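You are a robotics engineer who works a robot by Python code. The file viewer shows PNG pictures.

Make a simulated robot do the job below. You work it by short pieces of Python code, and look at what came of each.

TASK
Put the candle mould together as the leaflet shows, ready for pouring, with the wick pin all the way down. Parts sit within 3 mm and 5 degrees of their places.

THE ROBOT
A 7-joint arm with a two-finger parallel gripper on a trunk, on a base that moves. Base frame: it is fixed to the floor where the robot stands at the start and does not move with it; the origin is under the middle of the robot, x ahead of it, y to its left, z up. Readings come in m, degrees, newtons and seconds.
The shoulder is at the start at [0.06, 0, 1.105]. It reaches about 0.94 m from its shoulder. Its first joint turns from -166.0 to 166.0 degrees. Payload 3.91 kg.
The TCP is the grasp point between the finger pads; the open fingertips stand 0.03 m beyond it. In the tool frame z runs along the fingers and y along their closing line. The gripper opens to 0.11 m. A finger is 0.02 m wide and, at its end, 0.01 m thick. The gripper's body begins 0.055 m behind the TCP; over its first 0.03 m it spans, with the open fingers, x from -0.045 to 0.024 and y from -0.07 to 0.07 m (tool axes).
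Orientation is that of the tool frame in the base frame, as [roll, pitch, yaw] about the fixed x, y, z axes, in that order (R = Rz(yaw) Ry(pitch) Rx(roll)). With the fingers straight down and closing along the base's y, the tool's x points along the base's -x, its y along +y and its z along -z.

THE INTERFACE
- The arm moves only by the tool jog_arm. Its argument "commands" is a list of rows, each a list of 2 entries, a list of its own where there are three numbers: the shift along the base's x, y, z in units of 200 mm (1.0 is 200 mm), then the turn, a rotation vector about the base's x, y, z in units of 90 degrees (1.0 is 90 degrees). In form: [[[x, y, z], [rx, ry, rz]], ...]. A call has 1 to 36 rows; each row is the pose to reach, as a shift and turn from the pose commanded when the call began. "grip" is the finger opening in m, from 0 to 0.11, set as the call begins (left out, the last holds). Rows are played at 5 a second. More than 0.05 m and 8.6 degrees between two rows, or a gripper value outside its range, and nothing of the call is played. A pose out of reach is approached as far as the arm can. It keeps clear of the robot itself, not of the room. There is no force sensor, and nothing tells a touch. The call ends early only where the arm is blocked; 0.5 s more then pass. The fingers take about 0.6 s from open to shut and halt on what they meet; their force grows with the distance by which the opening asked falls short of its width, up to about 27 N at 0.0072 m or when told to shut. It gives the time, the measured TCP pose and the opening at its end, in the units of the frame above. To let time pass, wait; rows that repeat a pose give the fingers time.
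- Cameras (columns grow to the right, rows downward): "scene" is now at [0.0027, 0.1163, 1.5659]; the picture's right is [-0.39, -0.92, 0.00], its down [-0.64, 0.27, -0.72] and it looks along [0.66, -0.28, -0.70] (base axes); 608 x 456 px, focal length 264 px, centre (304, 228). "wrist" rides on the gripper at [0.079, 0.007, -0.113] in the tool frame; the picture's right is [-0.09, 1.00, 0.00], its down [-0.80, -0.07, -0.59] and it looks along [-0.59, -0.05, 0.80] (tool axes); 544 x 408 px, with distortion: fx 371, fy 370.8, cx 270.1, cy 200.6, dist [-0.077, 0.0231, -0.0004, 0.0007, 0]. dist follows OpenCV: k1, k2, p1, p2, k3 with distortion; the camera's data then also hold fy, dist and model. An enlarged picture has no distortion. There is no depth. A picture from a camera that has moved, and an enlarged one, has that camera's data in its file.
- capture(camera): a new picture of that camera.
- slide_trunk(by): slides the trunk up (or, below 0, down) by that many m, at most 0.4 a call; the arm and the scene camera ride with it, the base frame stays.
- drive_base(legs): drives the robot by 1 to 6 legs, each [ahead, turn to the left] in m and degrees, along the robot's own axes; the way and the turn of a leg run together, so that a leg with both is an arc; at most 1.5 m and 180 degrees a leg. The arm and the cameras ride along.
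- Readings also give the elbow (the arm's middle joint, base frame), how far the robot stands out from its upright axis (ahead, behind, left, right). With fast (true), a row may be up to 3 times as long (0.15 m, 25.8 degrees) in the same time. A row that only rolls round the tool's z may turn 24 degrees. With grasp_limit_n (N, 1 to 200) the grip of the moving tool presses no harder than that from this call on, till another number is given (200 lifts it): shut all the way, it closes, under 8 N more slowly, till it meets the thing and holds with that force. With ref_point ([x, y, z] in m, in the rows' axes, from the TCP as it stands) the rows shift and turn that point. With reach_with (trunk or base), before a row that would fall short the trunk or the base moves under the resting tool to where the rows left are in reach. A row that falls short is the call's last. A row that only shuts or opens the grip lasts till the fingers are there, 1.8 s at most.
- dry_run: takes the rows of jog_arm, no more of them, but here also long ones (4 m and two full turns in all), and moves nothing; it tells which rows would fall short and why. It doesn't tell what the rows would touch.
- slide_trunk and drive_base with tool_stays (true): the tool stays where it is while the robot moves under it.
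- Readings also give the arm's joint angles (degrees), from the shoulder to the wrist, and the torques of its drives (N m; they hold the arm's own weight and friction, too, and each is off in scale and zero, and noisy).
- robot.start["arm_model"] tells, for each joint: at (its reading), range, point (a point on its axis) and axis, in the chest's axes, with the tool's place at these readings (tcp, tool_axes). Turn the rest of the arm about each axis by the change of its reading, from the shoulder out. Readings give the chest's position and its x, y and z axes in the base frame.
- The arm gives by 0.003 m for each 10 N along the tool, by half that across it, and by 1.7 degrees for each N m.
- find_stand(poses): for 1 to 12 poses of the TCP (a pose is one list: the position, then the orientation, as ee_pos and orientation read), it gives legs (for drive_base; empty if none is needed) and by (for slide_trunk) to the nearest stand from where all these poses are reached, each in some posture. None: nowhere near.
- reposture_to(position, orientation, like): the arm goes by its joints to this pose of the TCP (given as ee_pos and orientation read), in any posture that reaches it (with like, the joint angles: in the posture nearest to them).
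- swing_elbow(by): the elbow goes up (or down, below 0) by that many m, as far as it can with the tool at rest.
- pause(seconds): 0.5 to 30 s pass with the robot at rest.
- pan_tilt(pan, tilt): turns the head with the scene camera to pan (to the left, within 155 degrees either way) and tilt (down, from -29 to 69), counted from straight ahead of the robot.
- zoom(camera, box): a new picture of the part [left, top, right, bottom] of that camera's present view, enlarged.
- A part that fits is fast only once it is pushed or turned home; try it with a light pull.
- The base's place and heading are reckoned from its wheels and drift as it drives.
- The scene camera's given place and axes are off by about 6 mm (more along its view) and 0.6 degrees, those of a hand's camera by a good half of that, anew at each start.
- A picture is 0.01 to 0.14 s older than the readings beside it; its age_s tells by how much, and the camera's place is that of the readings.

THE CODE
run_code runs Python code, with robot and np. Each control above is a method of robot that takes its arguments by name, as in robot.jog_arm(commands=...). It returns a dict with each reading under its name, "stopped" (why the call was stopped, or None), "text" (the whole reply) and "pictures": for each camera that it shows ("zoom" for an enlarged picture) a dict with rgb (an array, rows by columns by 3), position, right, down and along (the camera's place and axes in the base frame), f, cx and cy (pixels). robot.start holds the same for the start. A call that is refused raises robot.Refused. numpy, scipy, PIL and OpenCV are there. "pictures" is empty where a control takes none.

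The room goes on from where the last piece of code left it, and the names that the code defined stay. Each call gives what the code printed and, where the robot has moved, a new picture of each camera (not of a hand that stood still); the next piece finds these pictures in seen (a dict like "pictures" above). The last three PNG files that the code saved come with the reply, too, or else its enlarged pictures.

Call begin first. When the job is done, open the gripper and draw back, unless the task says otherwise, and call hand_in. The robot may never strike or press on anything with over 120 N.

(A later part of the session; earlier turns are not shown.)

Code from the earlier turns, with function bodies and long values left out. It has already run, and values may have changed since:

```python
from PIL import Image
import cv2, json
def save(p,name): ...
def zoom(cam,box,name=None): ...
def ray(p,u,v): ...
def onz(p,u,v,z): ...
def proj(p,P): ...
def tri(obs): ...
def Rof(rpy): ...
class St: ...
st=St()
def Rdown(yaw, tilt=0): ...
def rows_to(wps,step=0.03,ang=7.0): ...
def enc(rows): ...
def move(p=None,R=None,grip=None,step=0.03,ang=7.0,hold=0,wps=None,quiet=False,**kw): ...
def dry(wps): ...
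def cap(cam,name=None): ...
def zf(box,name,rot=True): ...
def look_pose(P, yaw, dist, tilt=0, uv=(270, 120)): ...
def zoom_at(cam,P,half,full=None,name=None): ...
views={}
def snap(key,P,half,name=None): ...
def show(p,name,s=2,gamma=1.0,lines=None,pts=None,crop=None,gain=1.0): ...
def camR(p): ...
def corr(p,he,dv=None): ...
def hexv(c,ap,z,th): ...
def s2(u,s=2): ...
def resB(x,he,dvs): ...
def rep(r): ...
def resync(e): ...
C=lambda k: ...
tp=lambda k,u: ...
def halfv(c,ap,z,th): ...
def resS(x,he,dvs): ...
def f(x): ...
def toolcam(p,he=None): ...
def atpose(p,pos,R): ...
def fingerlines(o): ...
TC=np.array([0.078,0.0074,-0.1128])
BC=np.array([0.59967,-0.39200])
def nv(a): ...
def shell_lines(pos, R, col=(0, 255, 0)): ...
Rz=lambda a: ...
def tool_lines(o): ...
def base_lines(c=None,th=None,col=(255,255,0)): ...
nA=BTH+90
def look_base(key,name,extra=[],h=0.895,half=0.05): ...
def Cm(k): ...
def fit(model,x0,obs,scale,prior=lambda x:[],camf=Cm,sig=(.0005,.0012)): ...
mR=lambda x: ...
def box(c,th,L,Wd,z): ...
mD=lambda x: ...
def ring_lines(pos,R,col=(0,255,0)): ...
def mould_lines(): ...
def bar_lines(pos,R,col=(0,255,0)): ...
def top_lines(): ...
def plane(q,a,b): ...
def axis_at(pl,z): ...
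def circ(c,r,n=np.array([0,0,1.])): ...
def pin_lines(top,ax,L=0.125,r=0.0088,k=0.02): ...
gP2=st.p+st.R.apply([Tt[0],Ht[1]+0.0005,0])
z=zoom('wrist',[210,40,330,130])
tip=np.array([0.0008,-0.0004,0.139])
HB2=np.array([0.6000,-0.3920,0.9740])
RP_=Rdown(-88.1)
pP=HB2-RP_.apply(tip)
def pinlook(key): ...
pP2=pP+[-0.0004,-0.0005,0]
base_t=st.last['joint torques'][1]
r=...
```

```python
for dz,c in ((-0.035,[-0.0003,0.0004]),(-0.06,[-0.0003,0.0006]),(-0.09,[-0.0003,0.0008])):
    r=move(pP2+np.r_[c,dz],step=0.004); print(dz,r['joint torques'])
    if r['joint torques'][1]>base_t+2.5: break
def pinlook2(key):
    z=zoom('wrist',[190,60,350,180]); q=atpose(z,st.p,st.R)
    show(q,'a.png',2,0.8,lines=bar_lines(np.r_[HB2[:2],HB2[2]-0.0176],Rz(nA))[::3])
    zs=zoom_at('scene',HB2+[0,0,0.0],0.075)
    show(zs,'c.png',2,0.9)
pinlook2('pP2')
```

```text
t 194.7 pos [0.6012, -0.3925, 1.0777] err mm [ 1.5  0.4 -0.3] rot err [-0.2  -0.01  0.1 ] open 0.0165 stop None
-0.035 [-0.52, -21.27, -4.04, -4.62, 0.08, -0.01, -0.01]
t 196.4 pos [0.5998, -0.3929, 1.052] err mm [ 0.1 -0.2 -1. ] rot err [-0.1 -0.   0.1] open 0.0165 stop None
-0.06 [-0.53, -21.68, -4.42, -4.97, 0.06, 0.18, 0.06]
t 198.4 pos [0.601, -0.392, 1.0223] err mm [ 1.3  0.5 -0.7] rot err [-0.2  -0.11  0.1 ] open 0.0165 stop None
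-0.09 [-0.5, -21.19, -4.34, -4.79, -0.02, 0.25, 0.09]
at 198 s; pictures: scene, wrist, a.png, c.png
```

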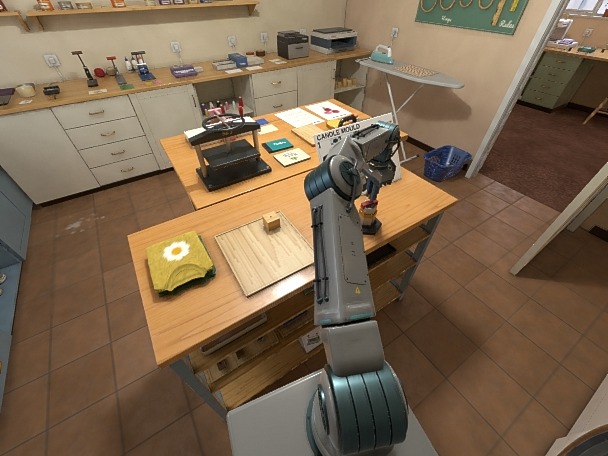

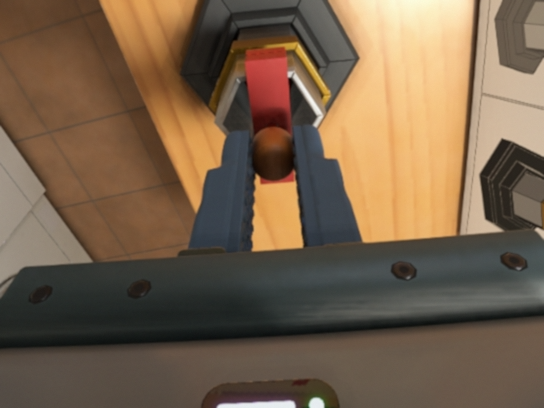

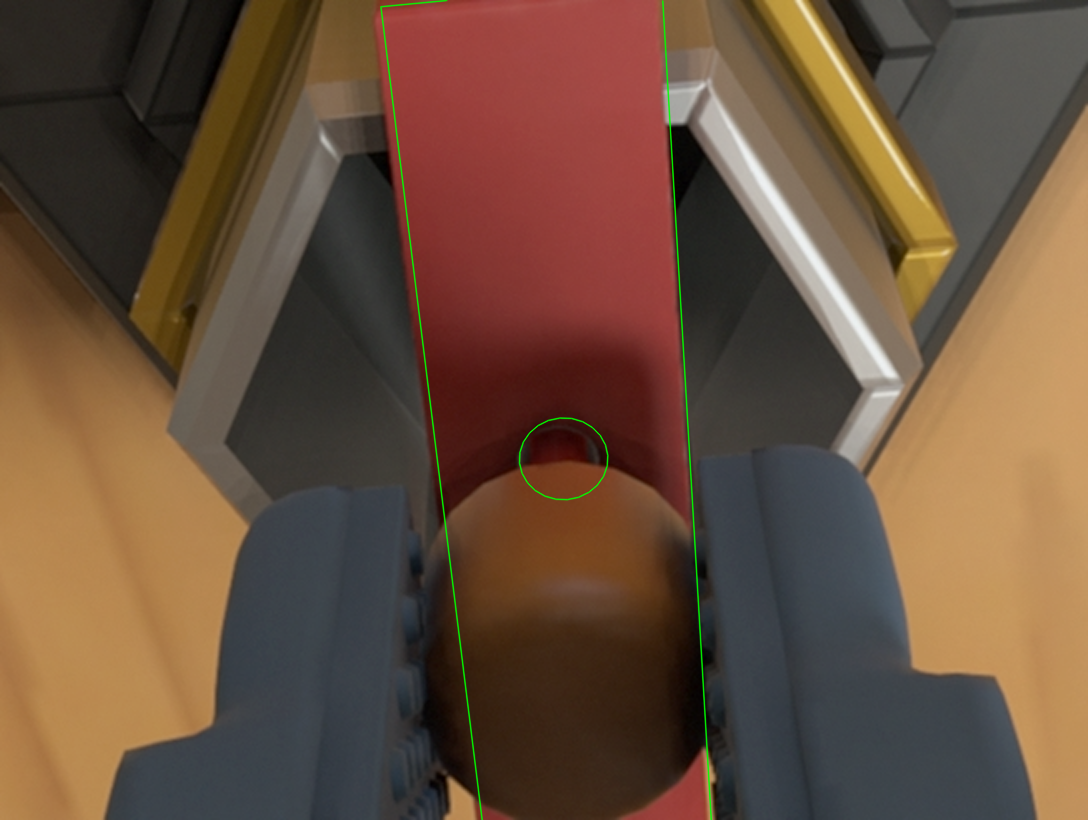

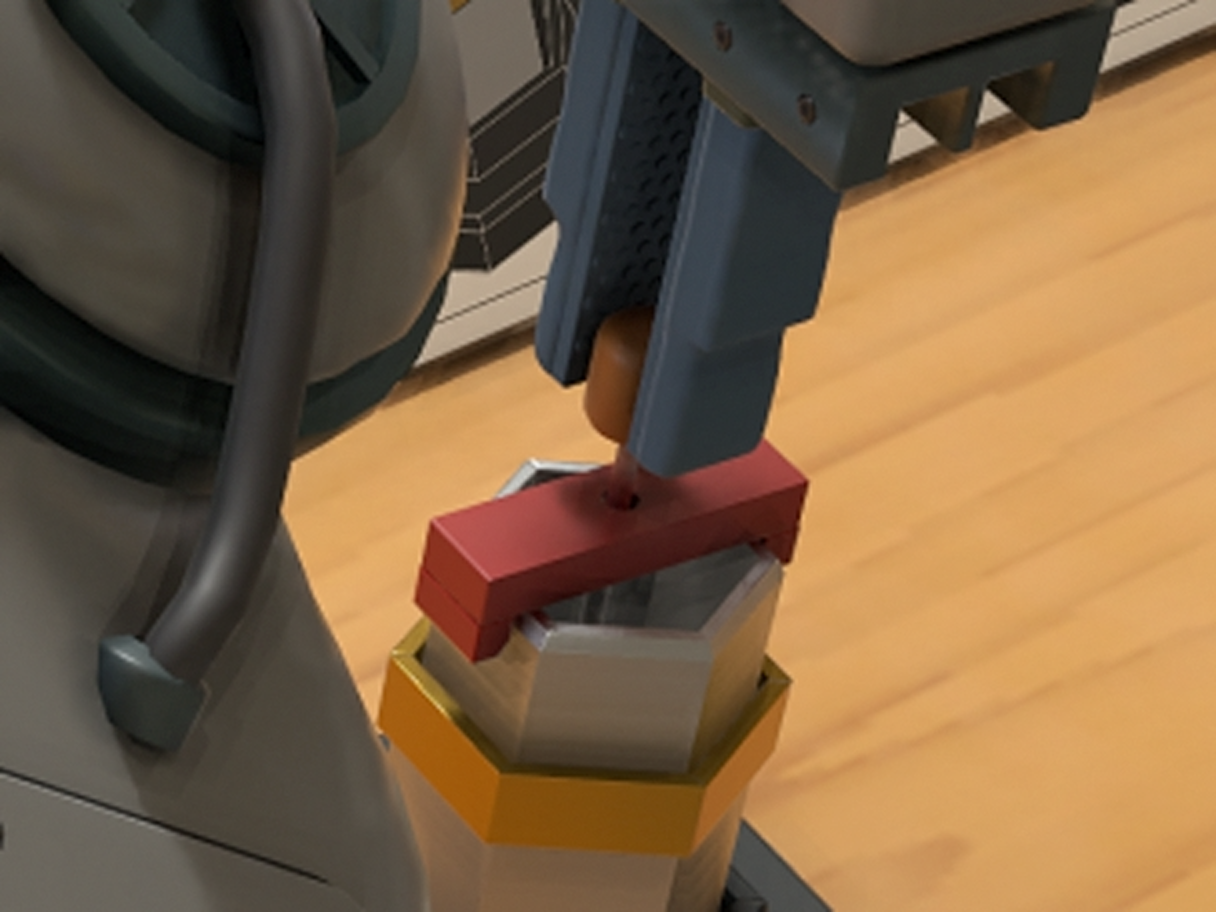

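```python
c=[-0.0004,0.0006]
for zt in (1.018,1.015,1.012,1.010,1.0085,1.007,1.006,1.005):
    r=move(np.r_[pP2[:2]+c,zt],step=0.0015); print(zt,r['joint torques'])
    if r['joint torques'][1]>-18.8: break
pinlook2('pP3')
```

```text
t 199.4 pos [0.5996, -0.392, 1.0183] err mm [-0.   0.7  0.3] rot err [-0.1 -0.   0.1] open 0.0165 stop None
1.018 [-1.03, -21.62, -4.55, -4.56, 0.09, 0.03, 0.0]
t 200.2 pos [0.5998, -0.3932, 1.0149] err mm [ 0.2 -0.5 -0.1] rot err [-0.1 -0.   0.1] open 0.0165 stop None
1.015 [-0.91, -21.63, -4.55, -4.64, 0.04, 0.11, 0.04]
t 201.1 pos [0.6003, -0.3919, 1.0119] err mm [ 0.7  0.8 -0.1] rot err [-0.2  -0.11  0.1 ] open 0.0165 stop None
1.012 [-0.89, -21.26, -4.59, -4.89, -0.1, 0.21, 0.09]
t 201.8 pos [0.6012, -0.3919, 1.0097] err mm [ 1.6  0.8 -0.3] rot err [-0.2  -0.01  0.1 ] open 0.0165 stop None
1.01 [-1.3, -21.14, -4.55, -4.65, 0.07, 0.05, 0.09]
t 202.4 pos [0.5996, -0.3921, 1.0096] err mm [-0.   0.6  1.1] rot err [-0.2  -0.01  0.1 ] open 0.0165 stop None
1.0085 [-0.71, -21.27, -4.31, -5.01, 0.23, 0.28, 0.07]
t 202.8 pos [0.5996, -0.3935, 1.0075] err mm [-0.  -0.8  0.5] rot err [-0.2  -0.01  0.1 ] open 0.0165 stop None
1.007 [-0.82, -21.19, -4.27, -4.53, 0.26, 0.01, -0.02]
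t 203.2 pos [0.6008, -0.3927, 1.0071] err mm [ 1.2 -0.   1.1] rot err [-0.2  -0.01  0.1 ] open 0.0165 stop None
1.006 [-0.92, -21.35, -4.5, -4.67, 0.04, 0.11, 0.07]
t 203.5 pos [0.6008, -0.3926, 1.0071] err mm [1.2 0.1 2.1] rot err [-0.2  -0.01  0.1 ] open 0.0165 stop None
1.005 [-1.67, -20.62, -3.98, -4.1, 0.21, 0.34, 0.1]
at 204 s; pictures: scene, wrist, a.png, c.png
```

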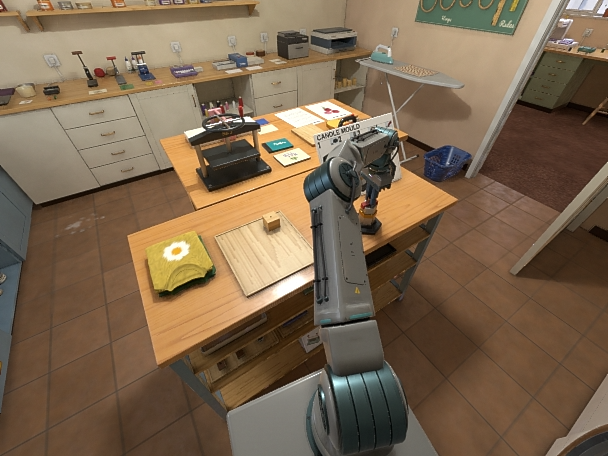

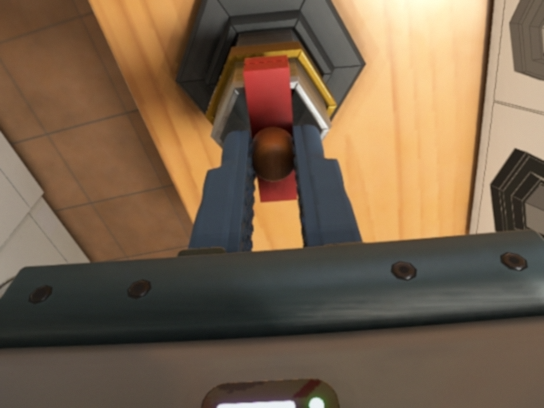

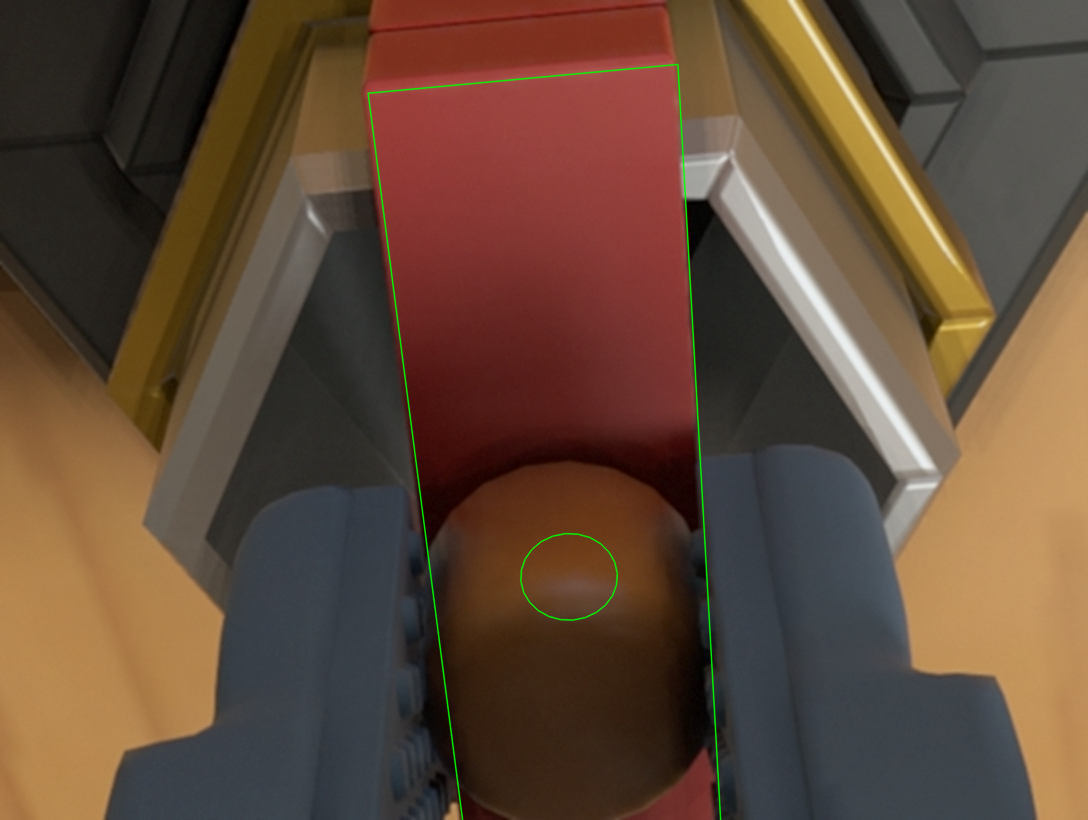

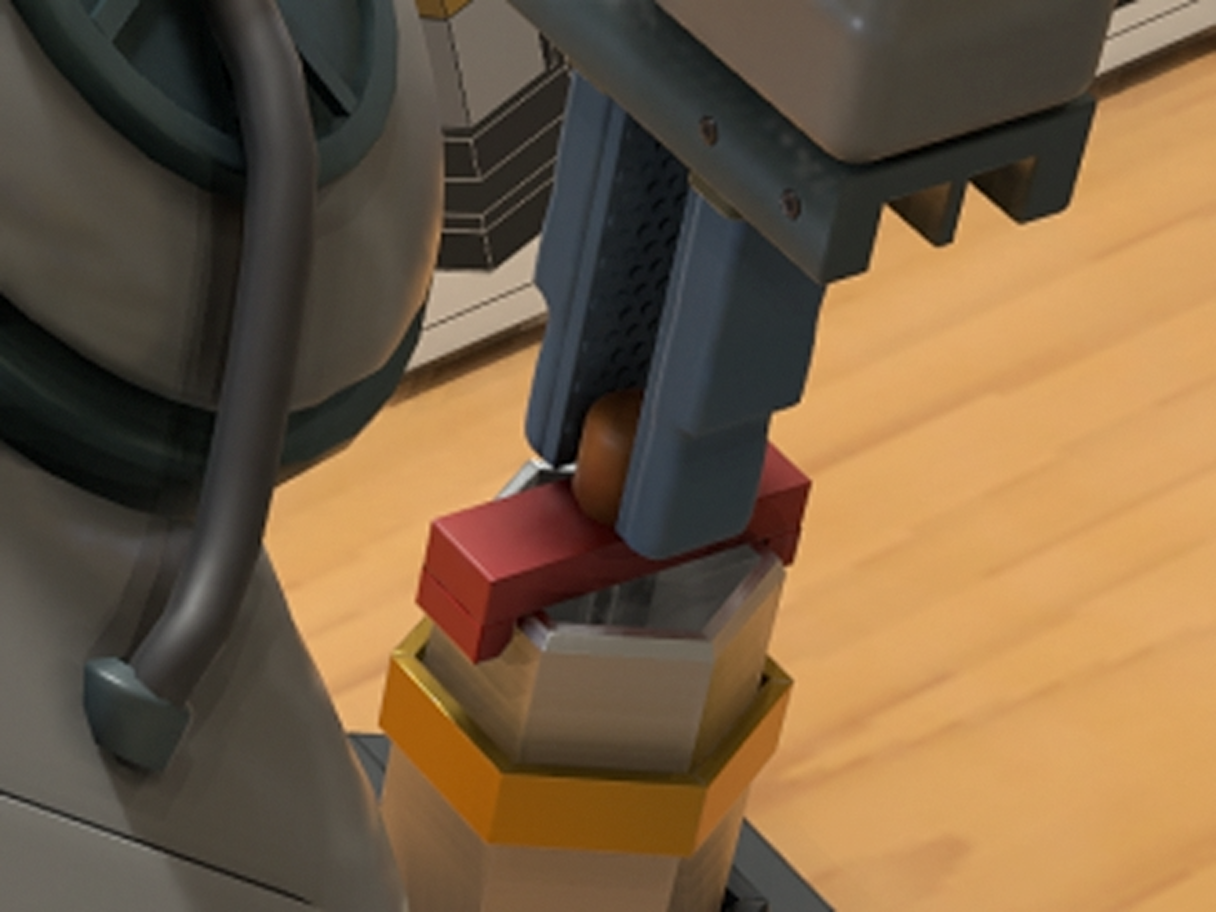

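```python
for zt in (1.004,1.003):
    r=move(np.r_[pP2[:2]+c,zt],step=0.001,hold=1); print(zt,r['joint torques'])
    if r['joint torques'][1]>-18.0: break
move(np.r_[pP2[:2]+c,1.0055],step=0.001,quiet=True)
r=move(grip=0.023,hold=3)
r=move(grip=0.06,hold=2)
move(st.p+[0,0,0.055],step=0.012)
move([0.54,-0.38,1.08],Rdown(-10,10),grip=0.11)
MT=np.r_[BC,0.965]
p,R=look_pose(MT,0,0.24,tilt=45,uv=(270,130)); print(p)
dry([(p,R)])
```

```text
t 204.0 pos [0.6008, -0.3923, 1.0071] err mm [1.2 0.4 3.1] rot err [-0.3  -0.11  0.1 ] open 0.0165 stop None
1.004 [-0.82, -19.02, -3.85, -4.11, 0.07, 0.44, 0.06]
t 204.5 pos [0.6007, -0.3923, 1.007] err mm [1.1 0.4 4. ] rot err [-0.29 -0.21  0.1 ] open 0.0165 stop None
1.003 [-0.77, -18.03, -3.38, -3.73, 0.1, 0.4, 0.07]
t 206.6 pos [0.6004, -0.3925, 1.0063] err mm [0.8 0.2 0.8] rot err [-0.2  -0.01  0.1 ] open 0.0235 stop None
t 207.6 pos [0.6003, -0.3926, 1.0062] err mm [0.7 0.1 0.7] rot err [-0.2  -0.01  0.1 ] open 0.0604 stop None
t 209.0 pos [0.5997, -0.3922, 1.0623] err mm [0.1 0.5 1.8] rot err [-0.2  -0.01  0.1 ] open 0.0604 stop None
t 211.7 pos [0.5393, -0.3797, 1.0804] err mm [-0.7  0.3  0.4] rot err [-0.21 -0.06  0.07] open 0.1094 stop None
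[ 0.50903896 -0.39027659  1.02013513]
every row is in reach
at 212 s; pictures: scene, wrist
```

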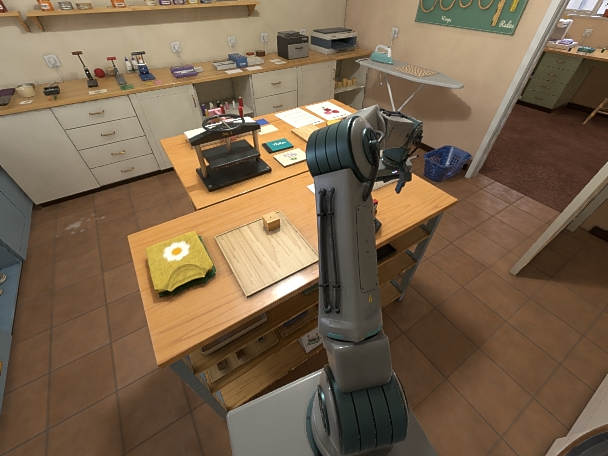

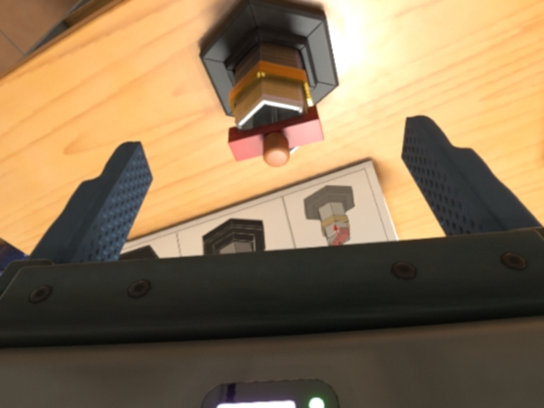

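```python
move(p,R)
z=snap('f0',np.r_[BC,0.975],0.03); 
Image.fromarray(cv2.resize(np.ascontiguousarray(z['rgb'][::-1,::-1]),None,fx=2,fy=2,interpolation=cv2.INTER_CUBIC)).save('a.png')
z=snap('f1',np.r_[BC,0.935],0.075)
Image.fromarray(cv2.resize(np.ascontiguousarray(z['rgb'][::-1,::-1]),None,fx=2,fy=2,interpolation=cv2.INTER_CUBIC)).save('b.png')
# look down into the cavity beside the bar
camt=np.array([BC[0]-0.035,BC[1],1.17])
R2=Rdown(0,-12); p2=camt-R2.apply(TC); print(p2)
dry([(np.array([0.55,-0.39,1.08]),Rdown(0,10)),(p2,R2)])
```

```text
t 213.4 pos [0.5102, -0.3886, 1.0209] err mm [1.2 1.7 0.8] rot err [-0.14 -0.2   0.06] open 0.1094 stop None
[ 0.61751307 -0.3994      1.04344784]
every row is in reach
at 214 s; pictures: scene, wrist, a.png, b.png
```

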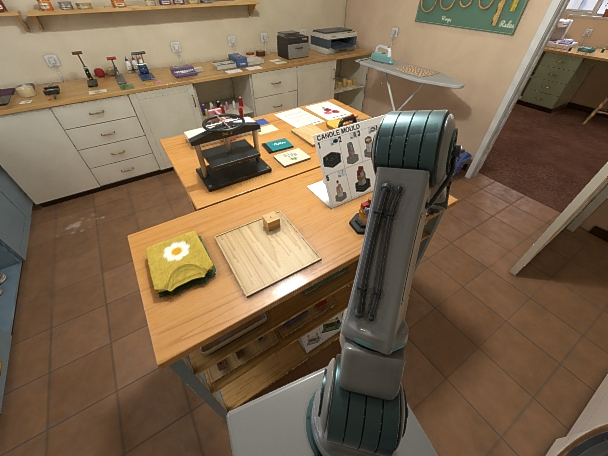

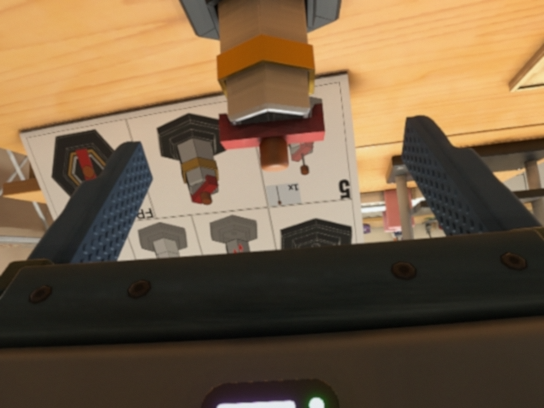

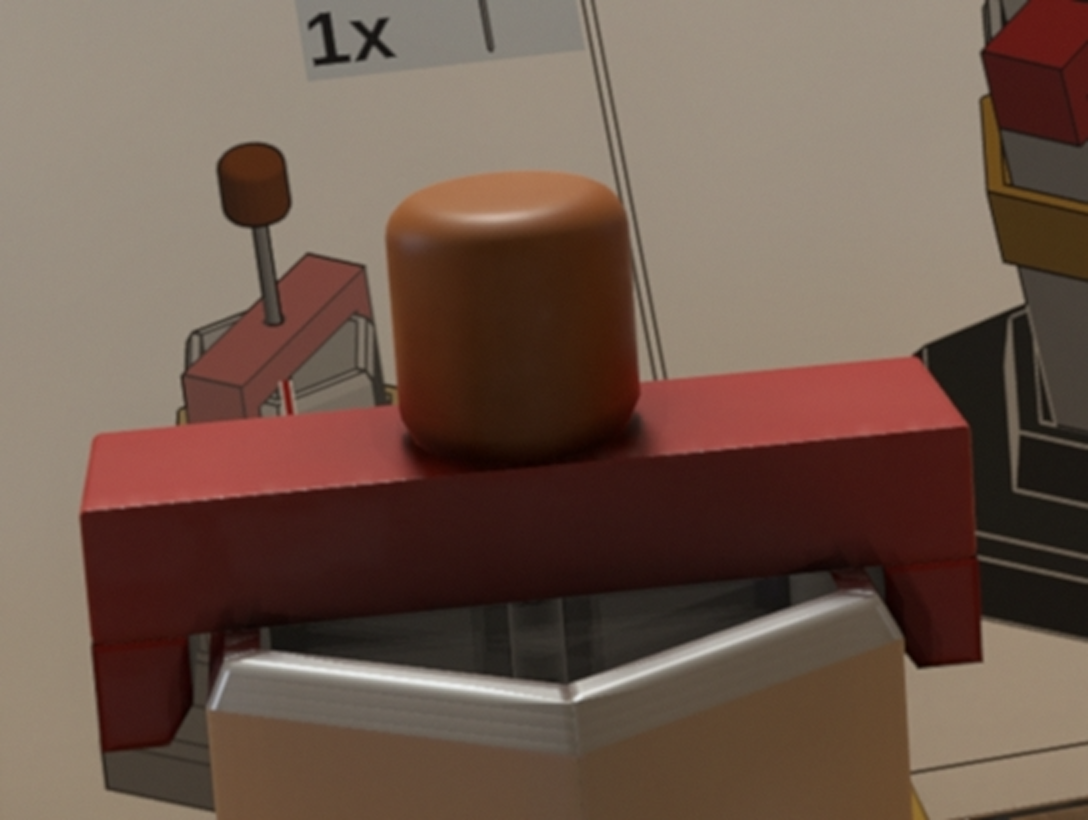

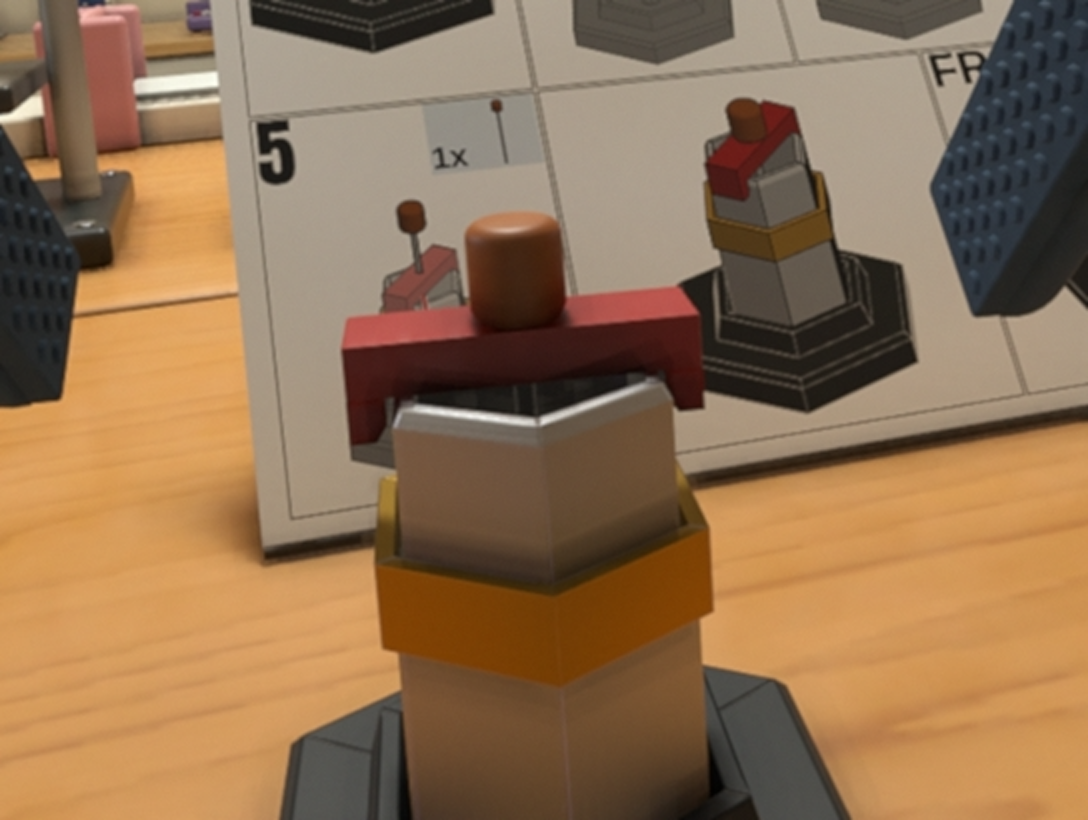

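```python
camt=np.array([BC[0]-0.048,BC[1],1.18])
R2=Rdown(0,-5); p2=camt-R2.apply(TC); print(p2)
move(wps=[(np.array([0.54,-0.39,1.08]),Rdown(0,15)),(p2,R2)])
z=snap('f2',np.r_[BC,0.876],0.035); show(z,'a.png',2,0.45,gain=2.0)
z=snap('f3',np.r_[BC,0.92],0.07); show(Cm('f3'),'b.png',2,0.8,lines=base_lines()[3:4]+top_lines())
```

```text
[ 0.61954202 -0.3994      1.06083109]
t 216.4 pos [0.618, -0.3988, 1.0611] err mm [-1.5  0.6  0.3] rot err [-0.2   0.2   0.02] open 0.1094 stop None
at 217 s; pictures: scene, wrist, a.png, b.png
```

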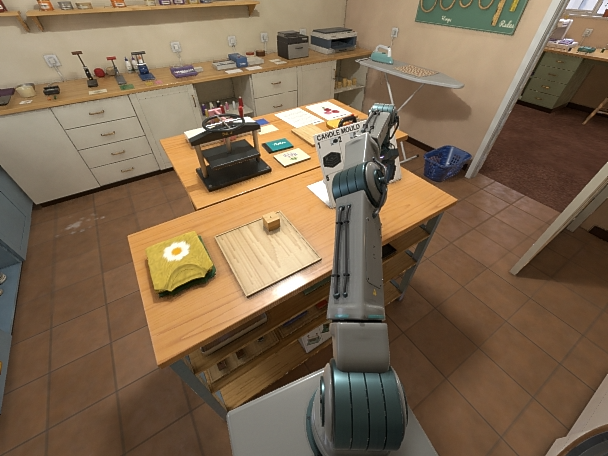

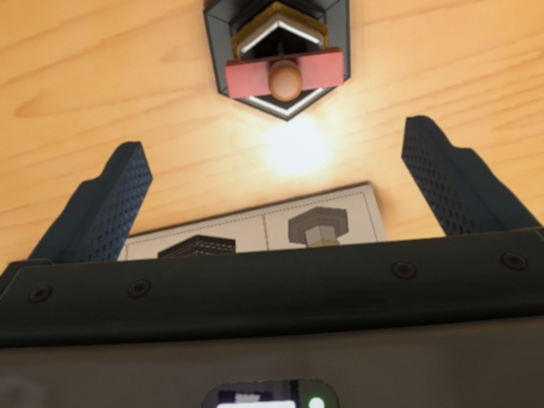

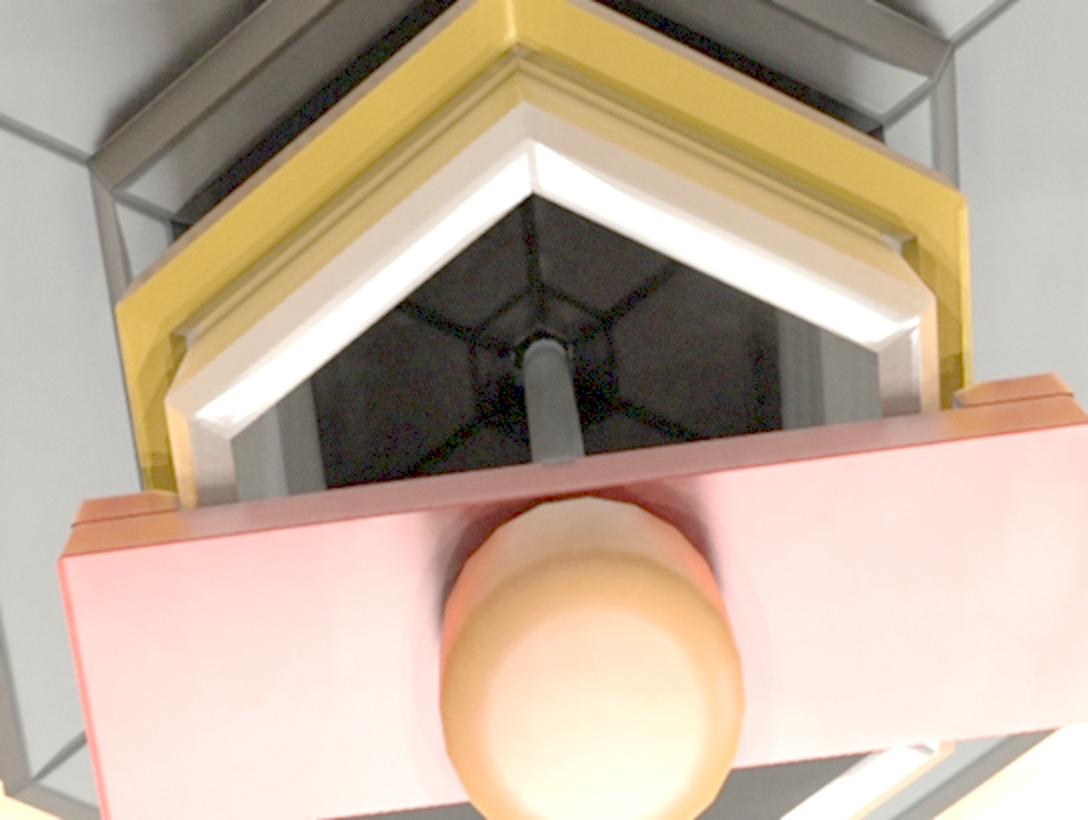

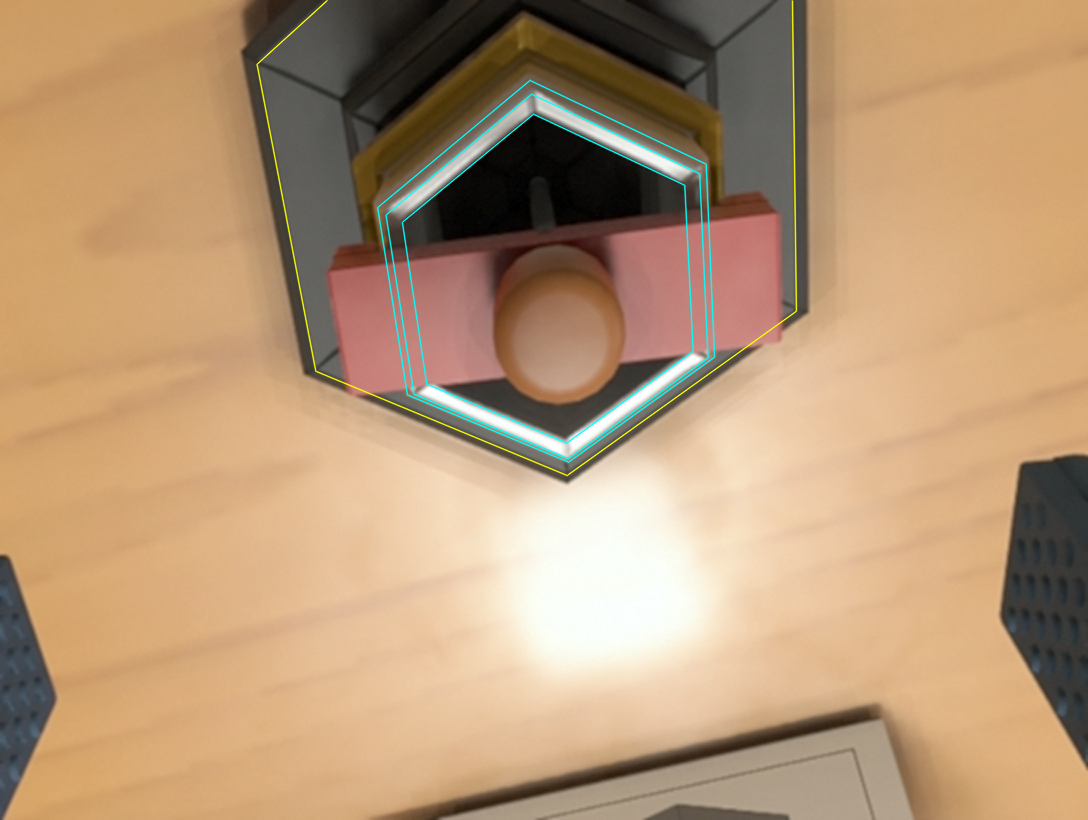

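```python
move(wps=[(np.array([0.56,-0.38,1.11]),Rdown(0)),(np.array([0.30,-0.29,1.13]),Rdown(0))])
robot.pause(seconds=2)
zoom('scene',[205,160,395,302],'a.png');
```

```text
t 220.6 pos [0.3006, -0.289, 1.1308] err mm [0.6 1.  0.8] rot err [ 0.  -0.1  0.1] open 0.1094 stop None
at 223 s; pictures: scene, wrist, a.png
```

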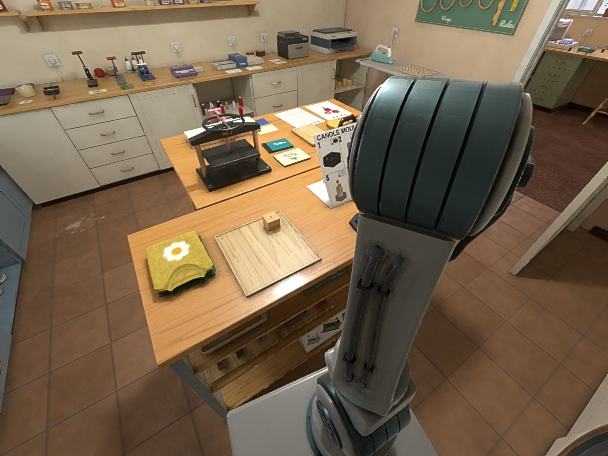

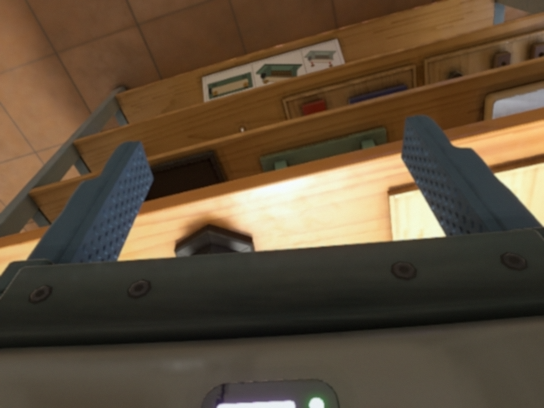

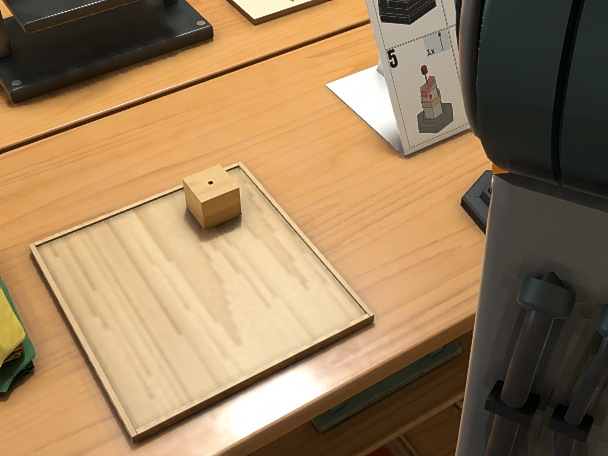

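```python
move([0.38,-0.36,1.10],Rdown(0,28))
z=zoom_at('wrist',np.r_[BC,0.925],0.09)
Image.fromarray(np.ascontiguousarray(z['rgb'][::-1,::-1])).save('a.png')
```

```text
t 223.9 pos [0.3815, -0.3618, 1.1023] err mm [ 1.5 -1.8  2.3] rot err [-0.   0.1  0.1] open 0.1094 stop None
at 224 s; pictures: scene, wrist, a.png
```

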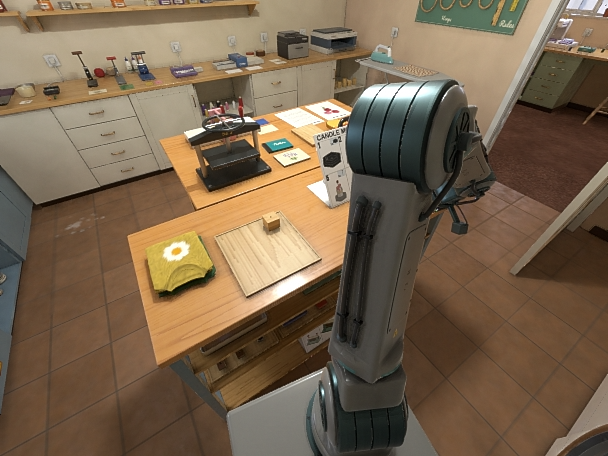

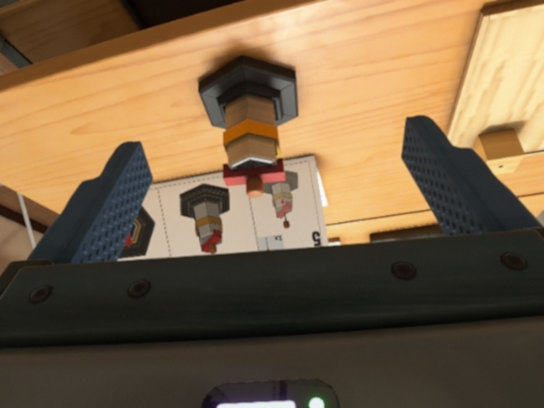

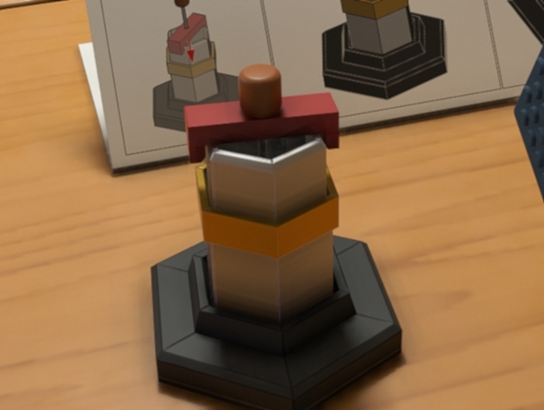

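Request:
hand_in()

```text
Handed in.
```

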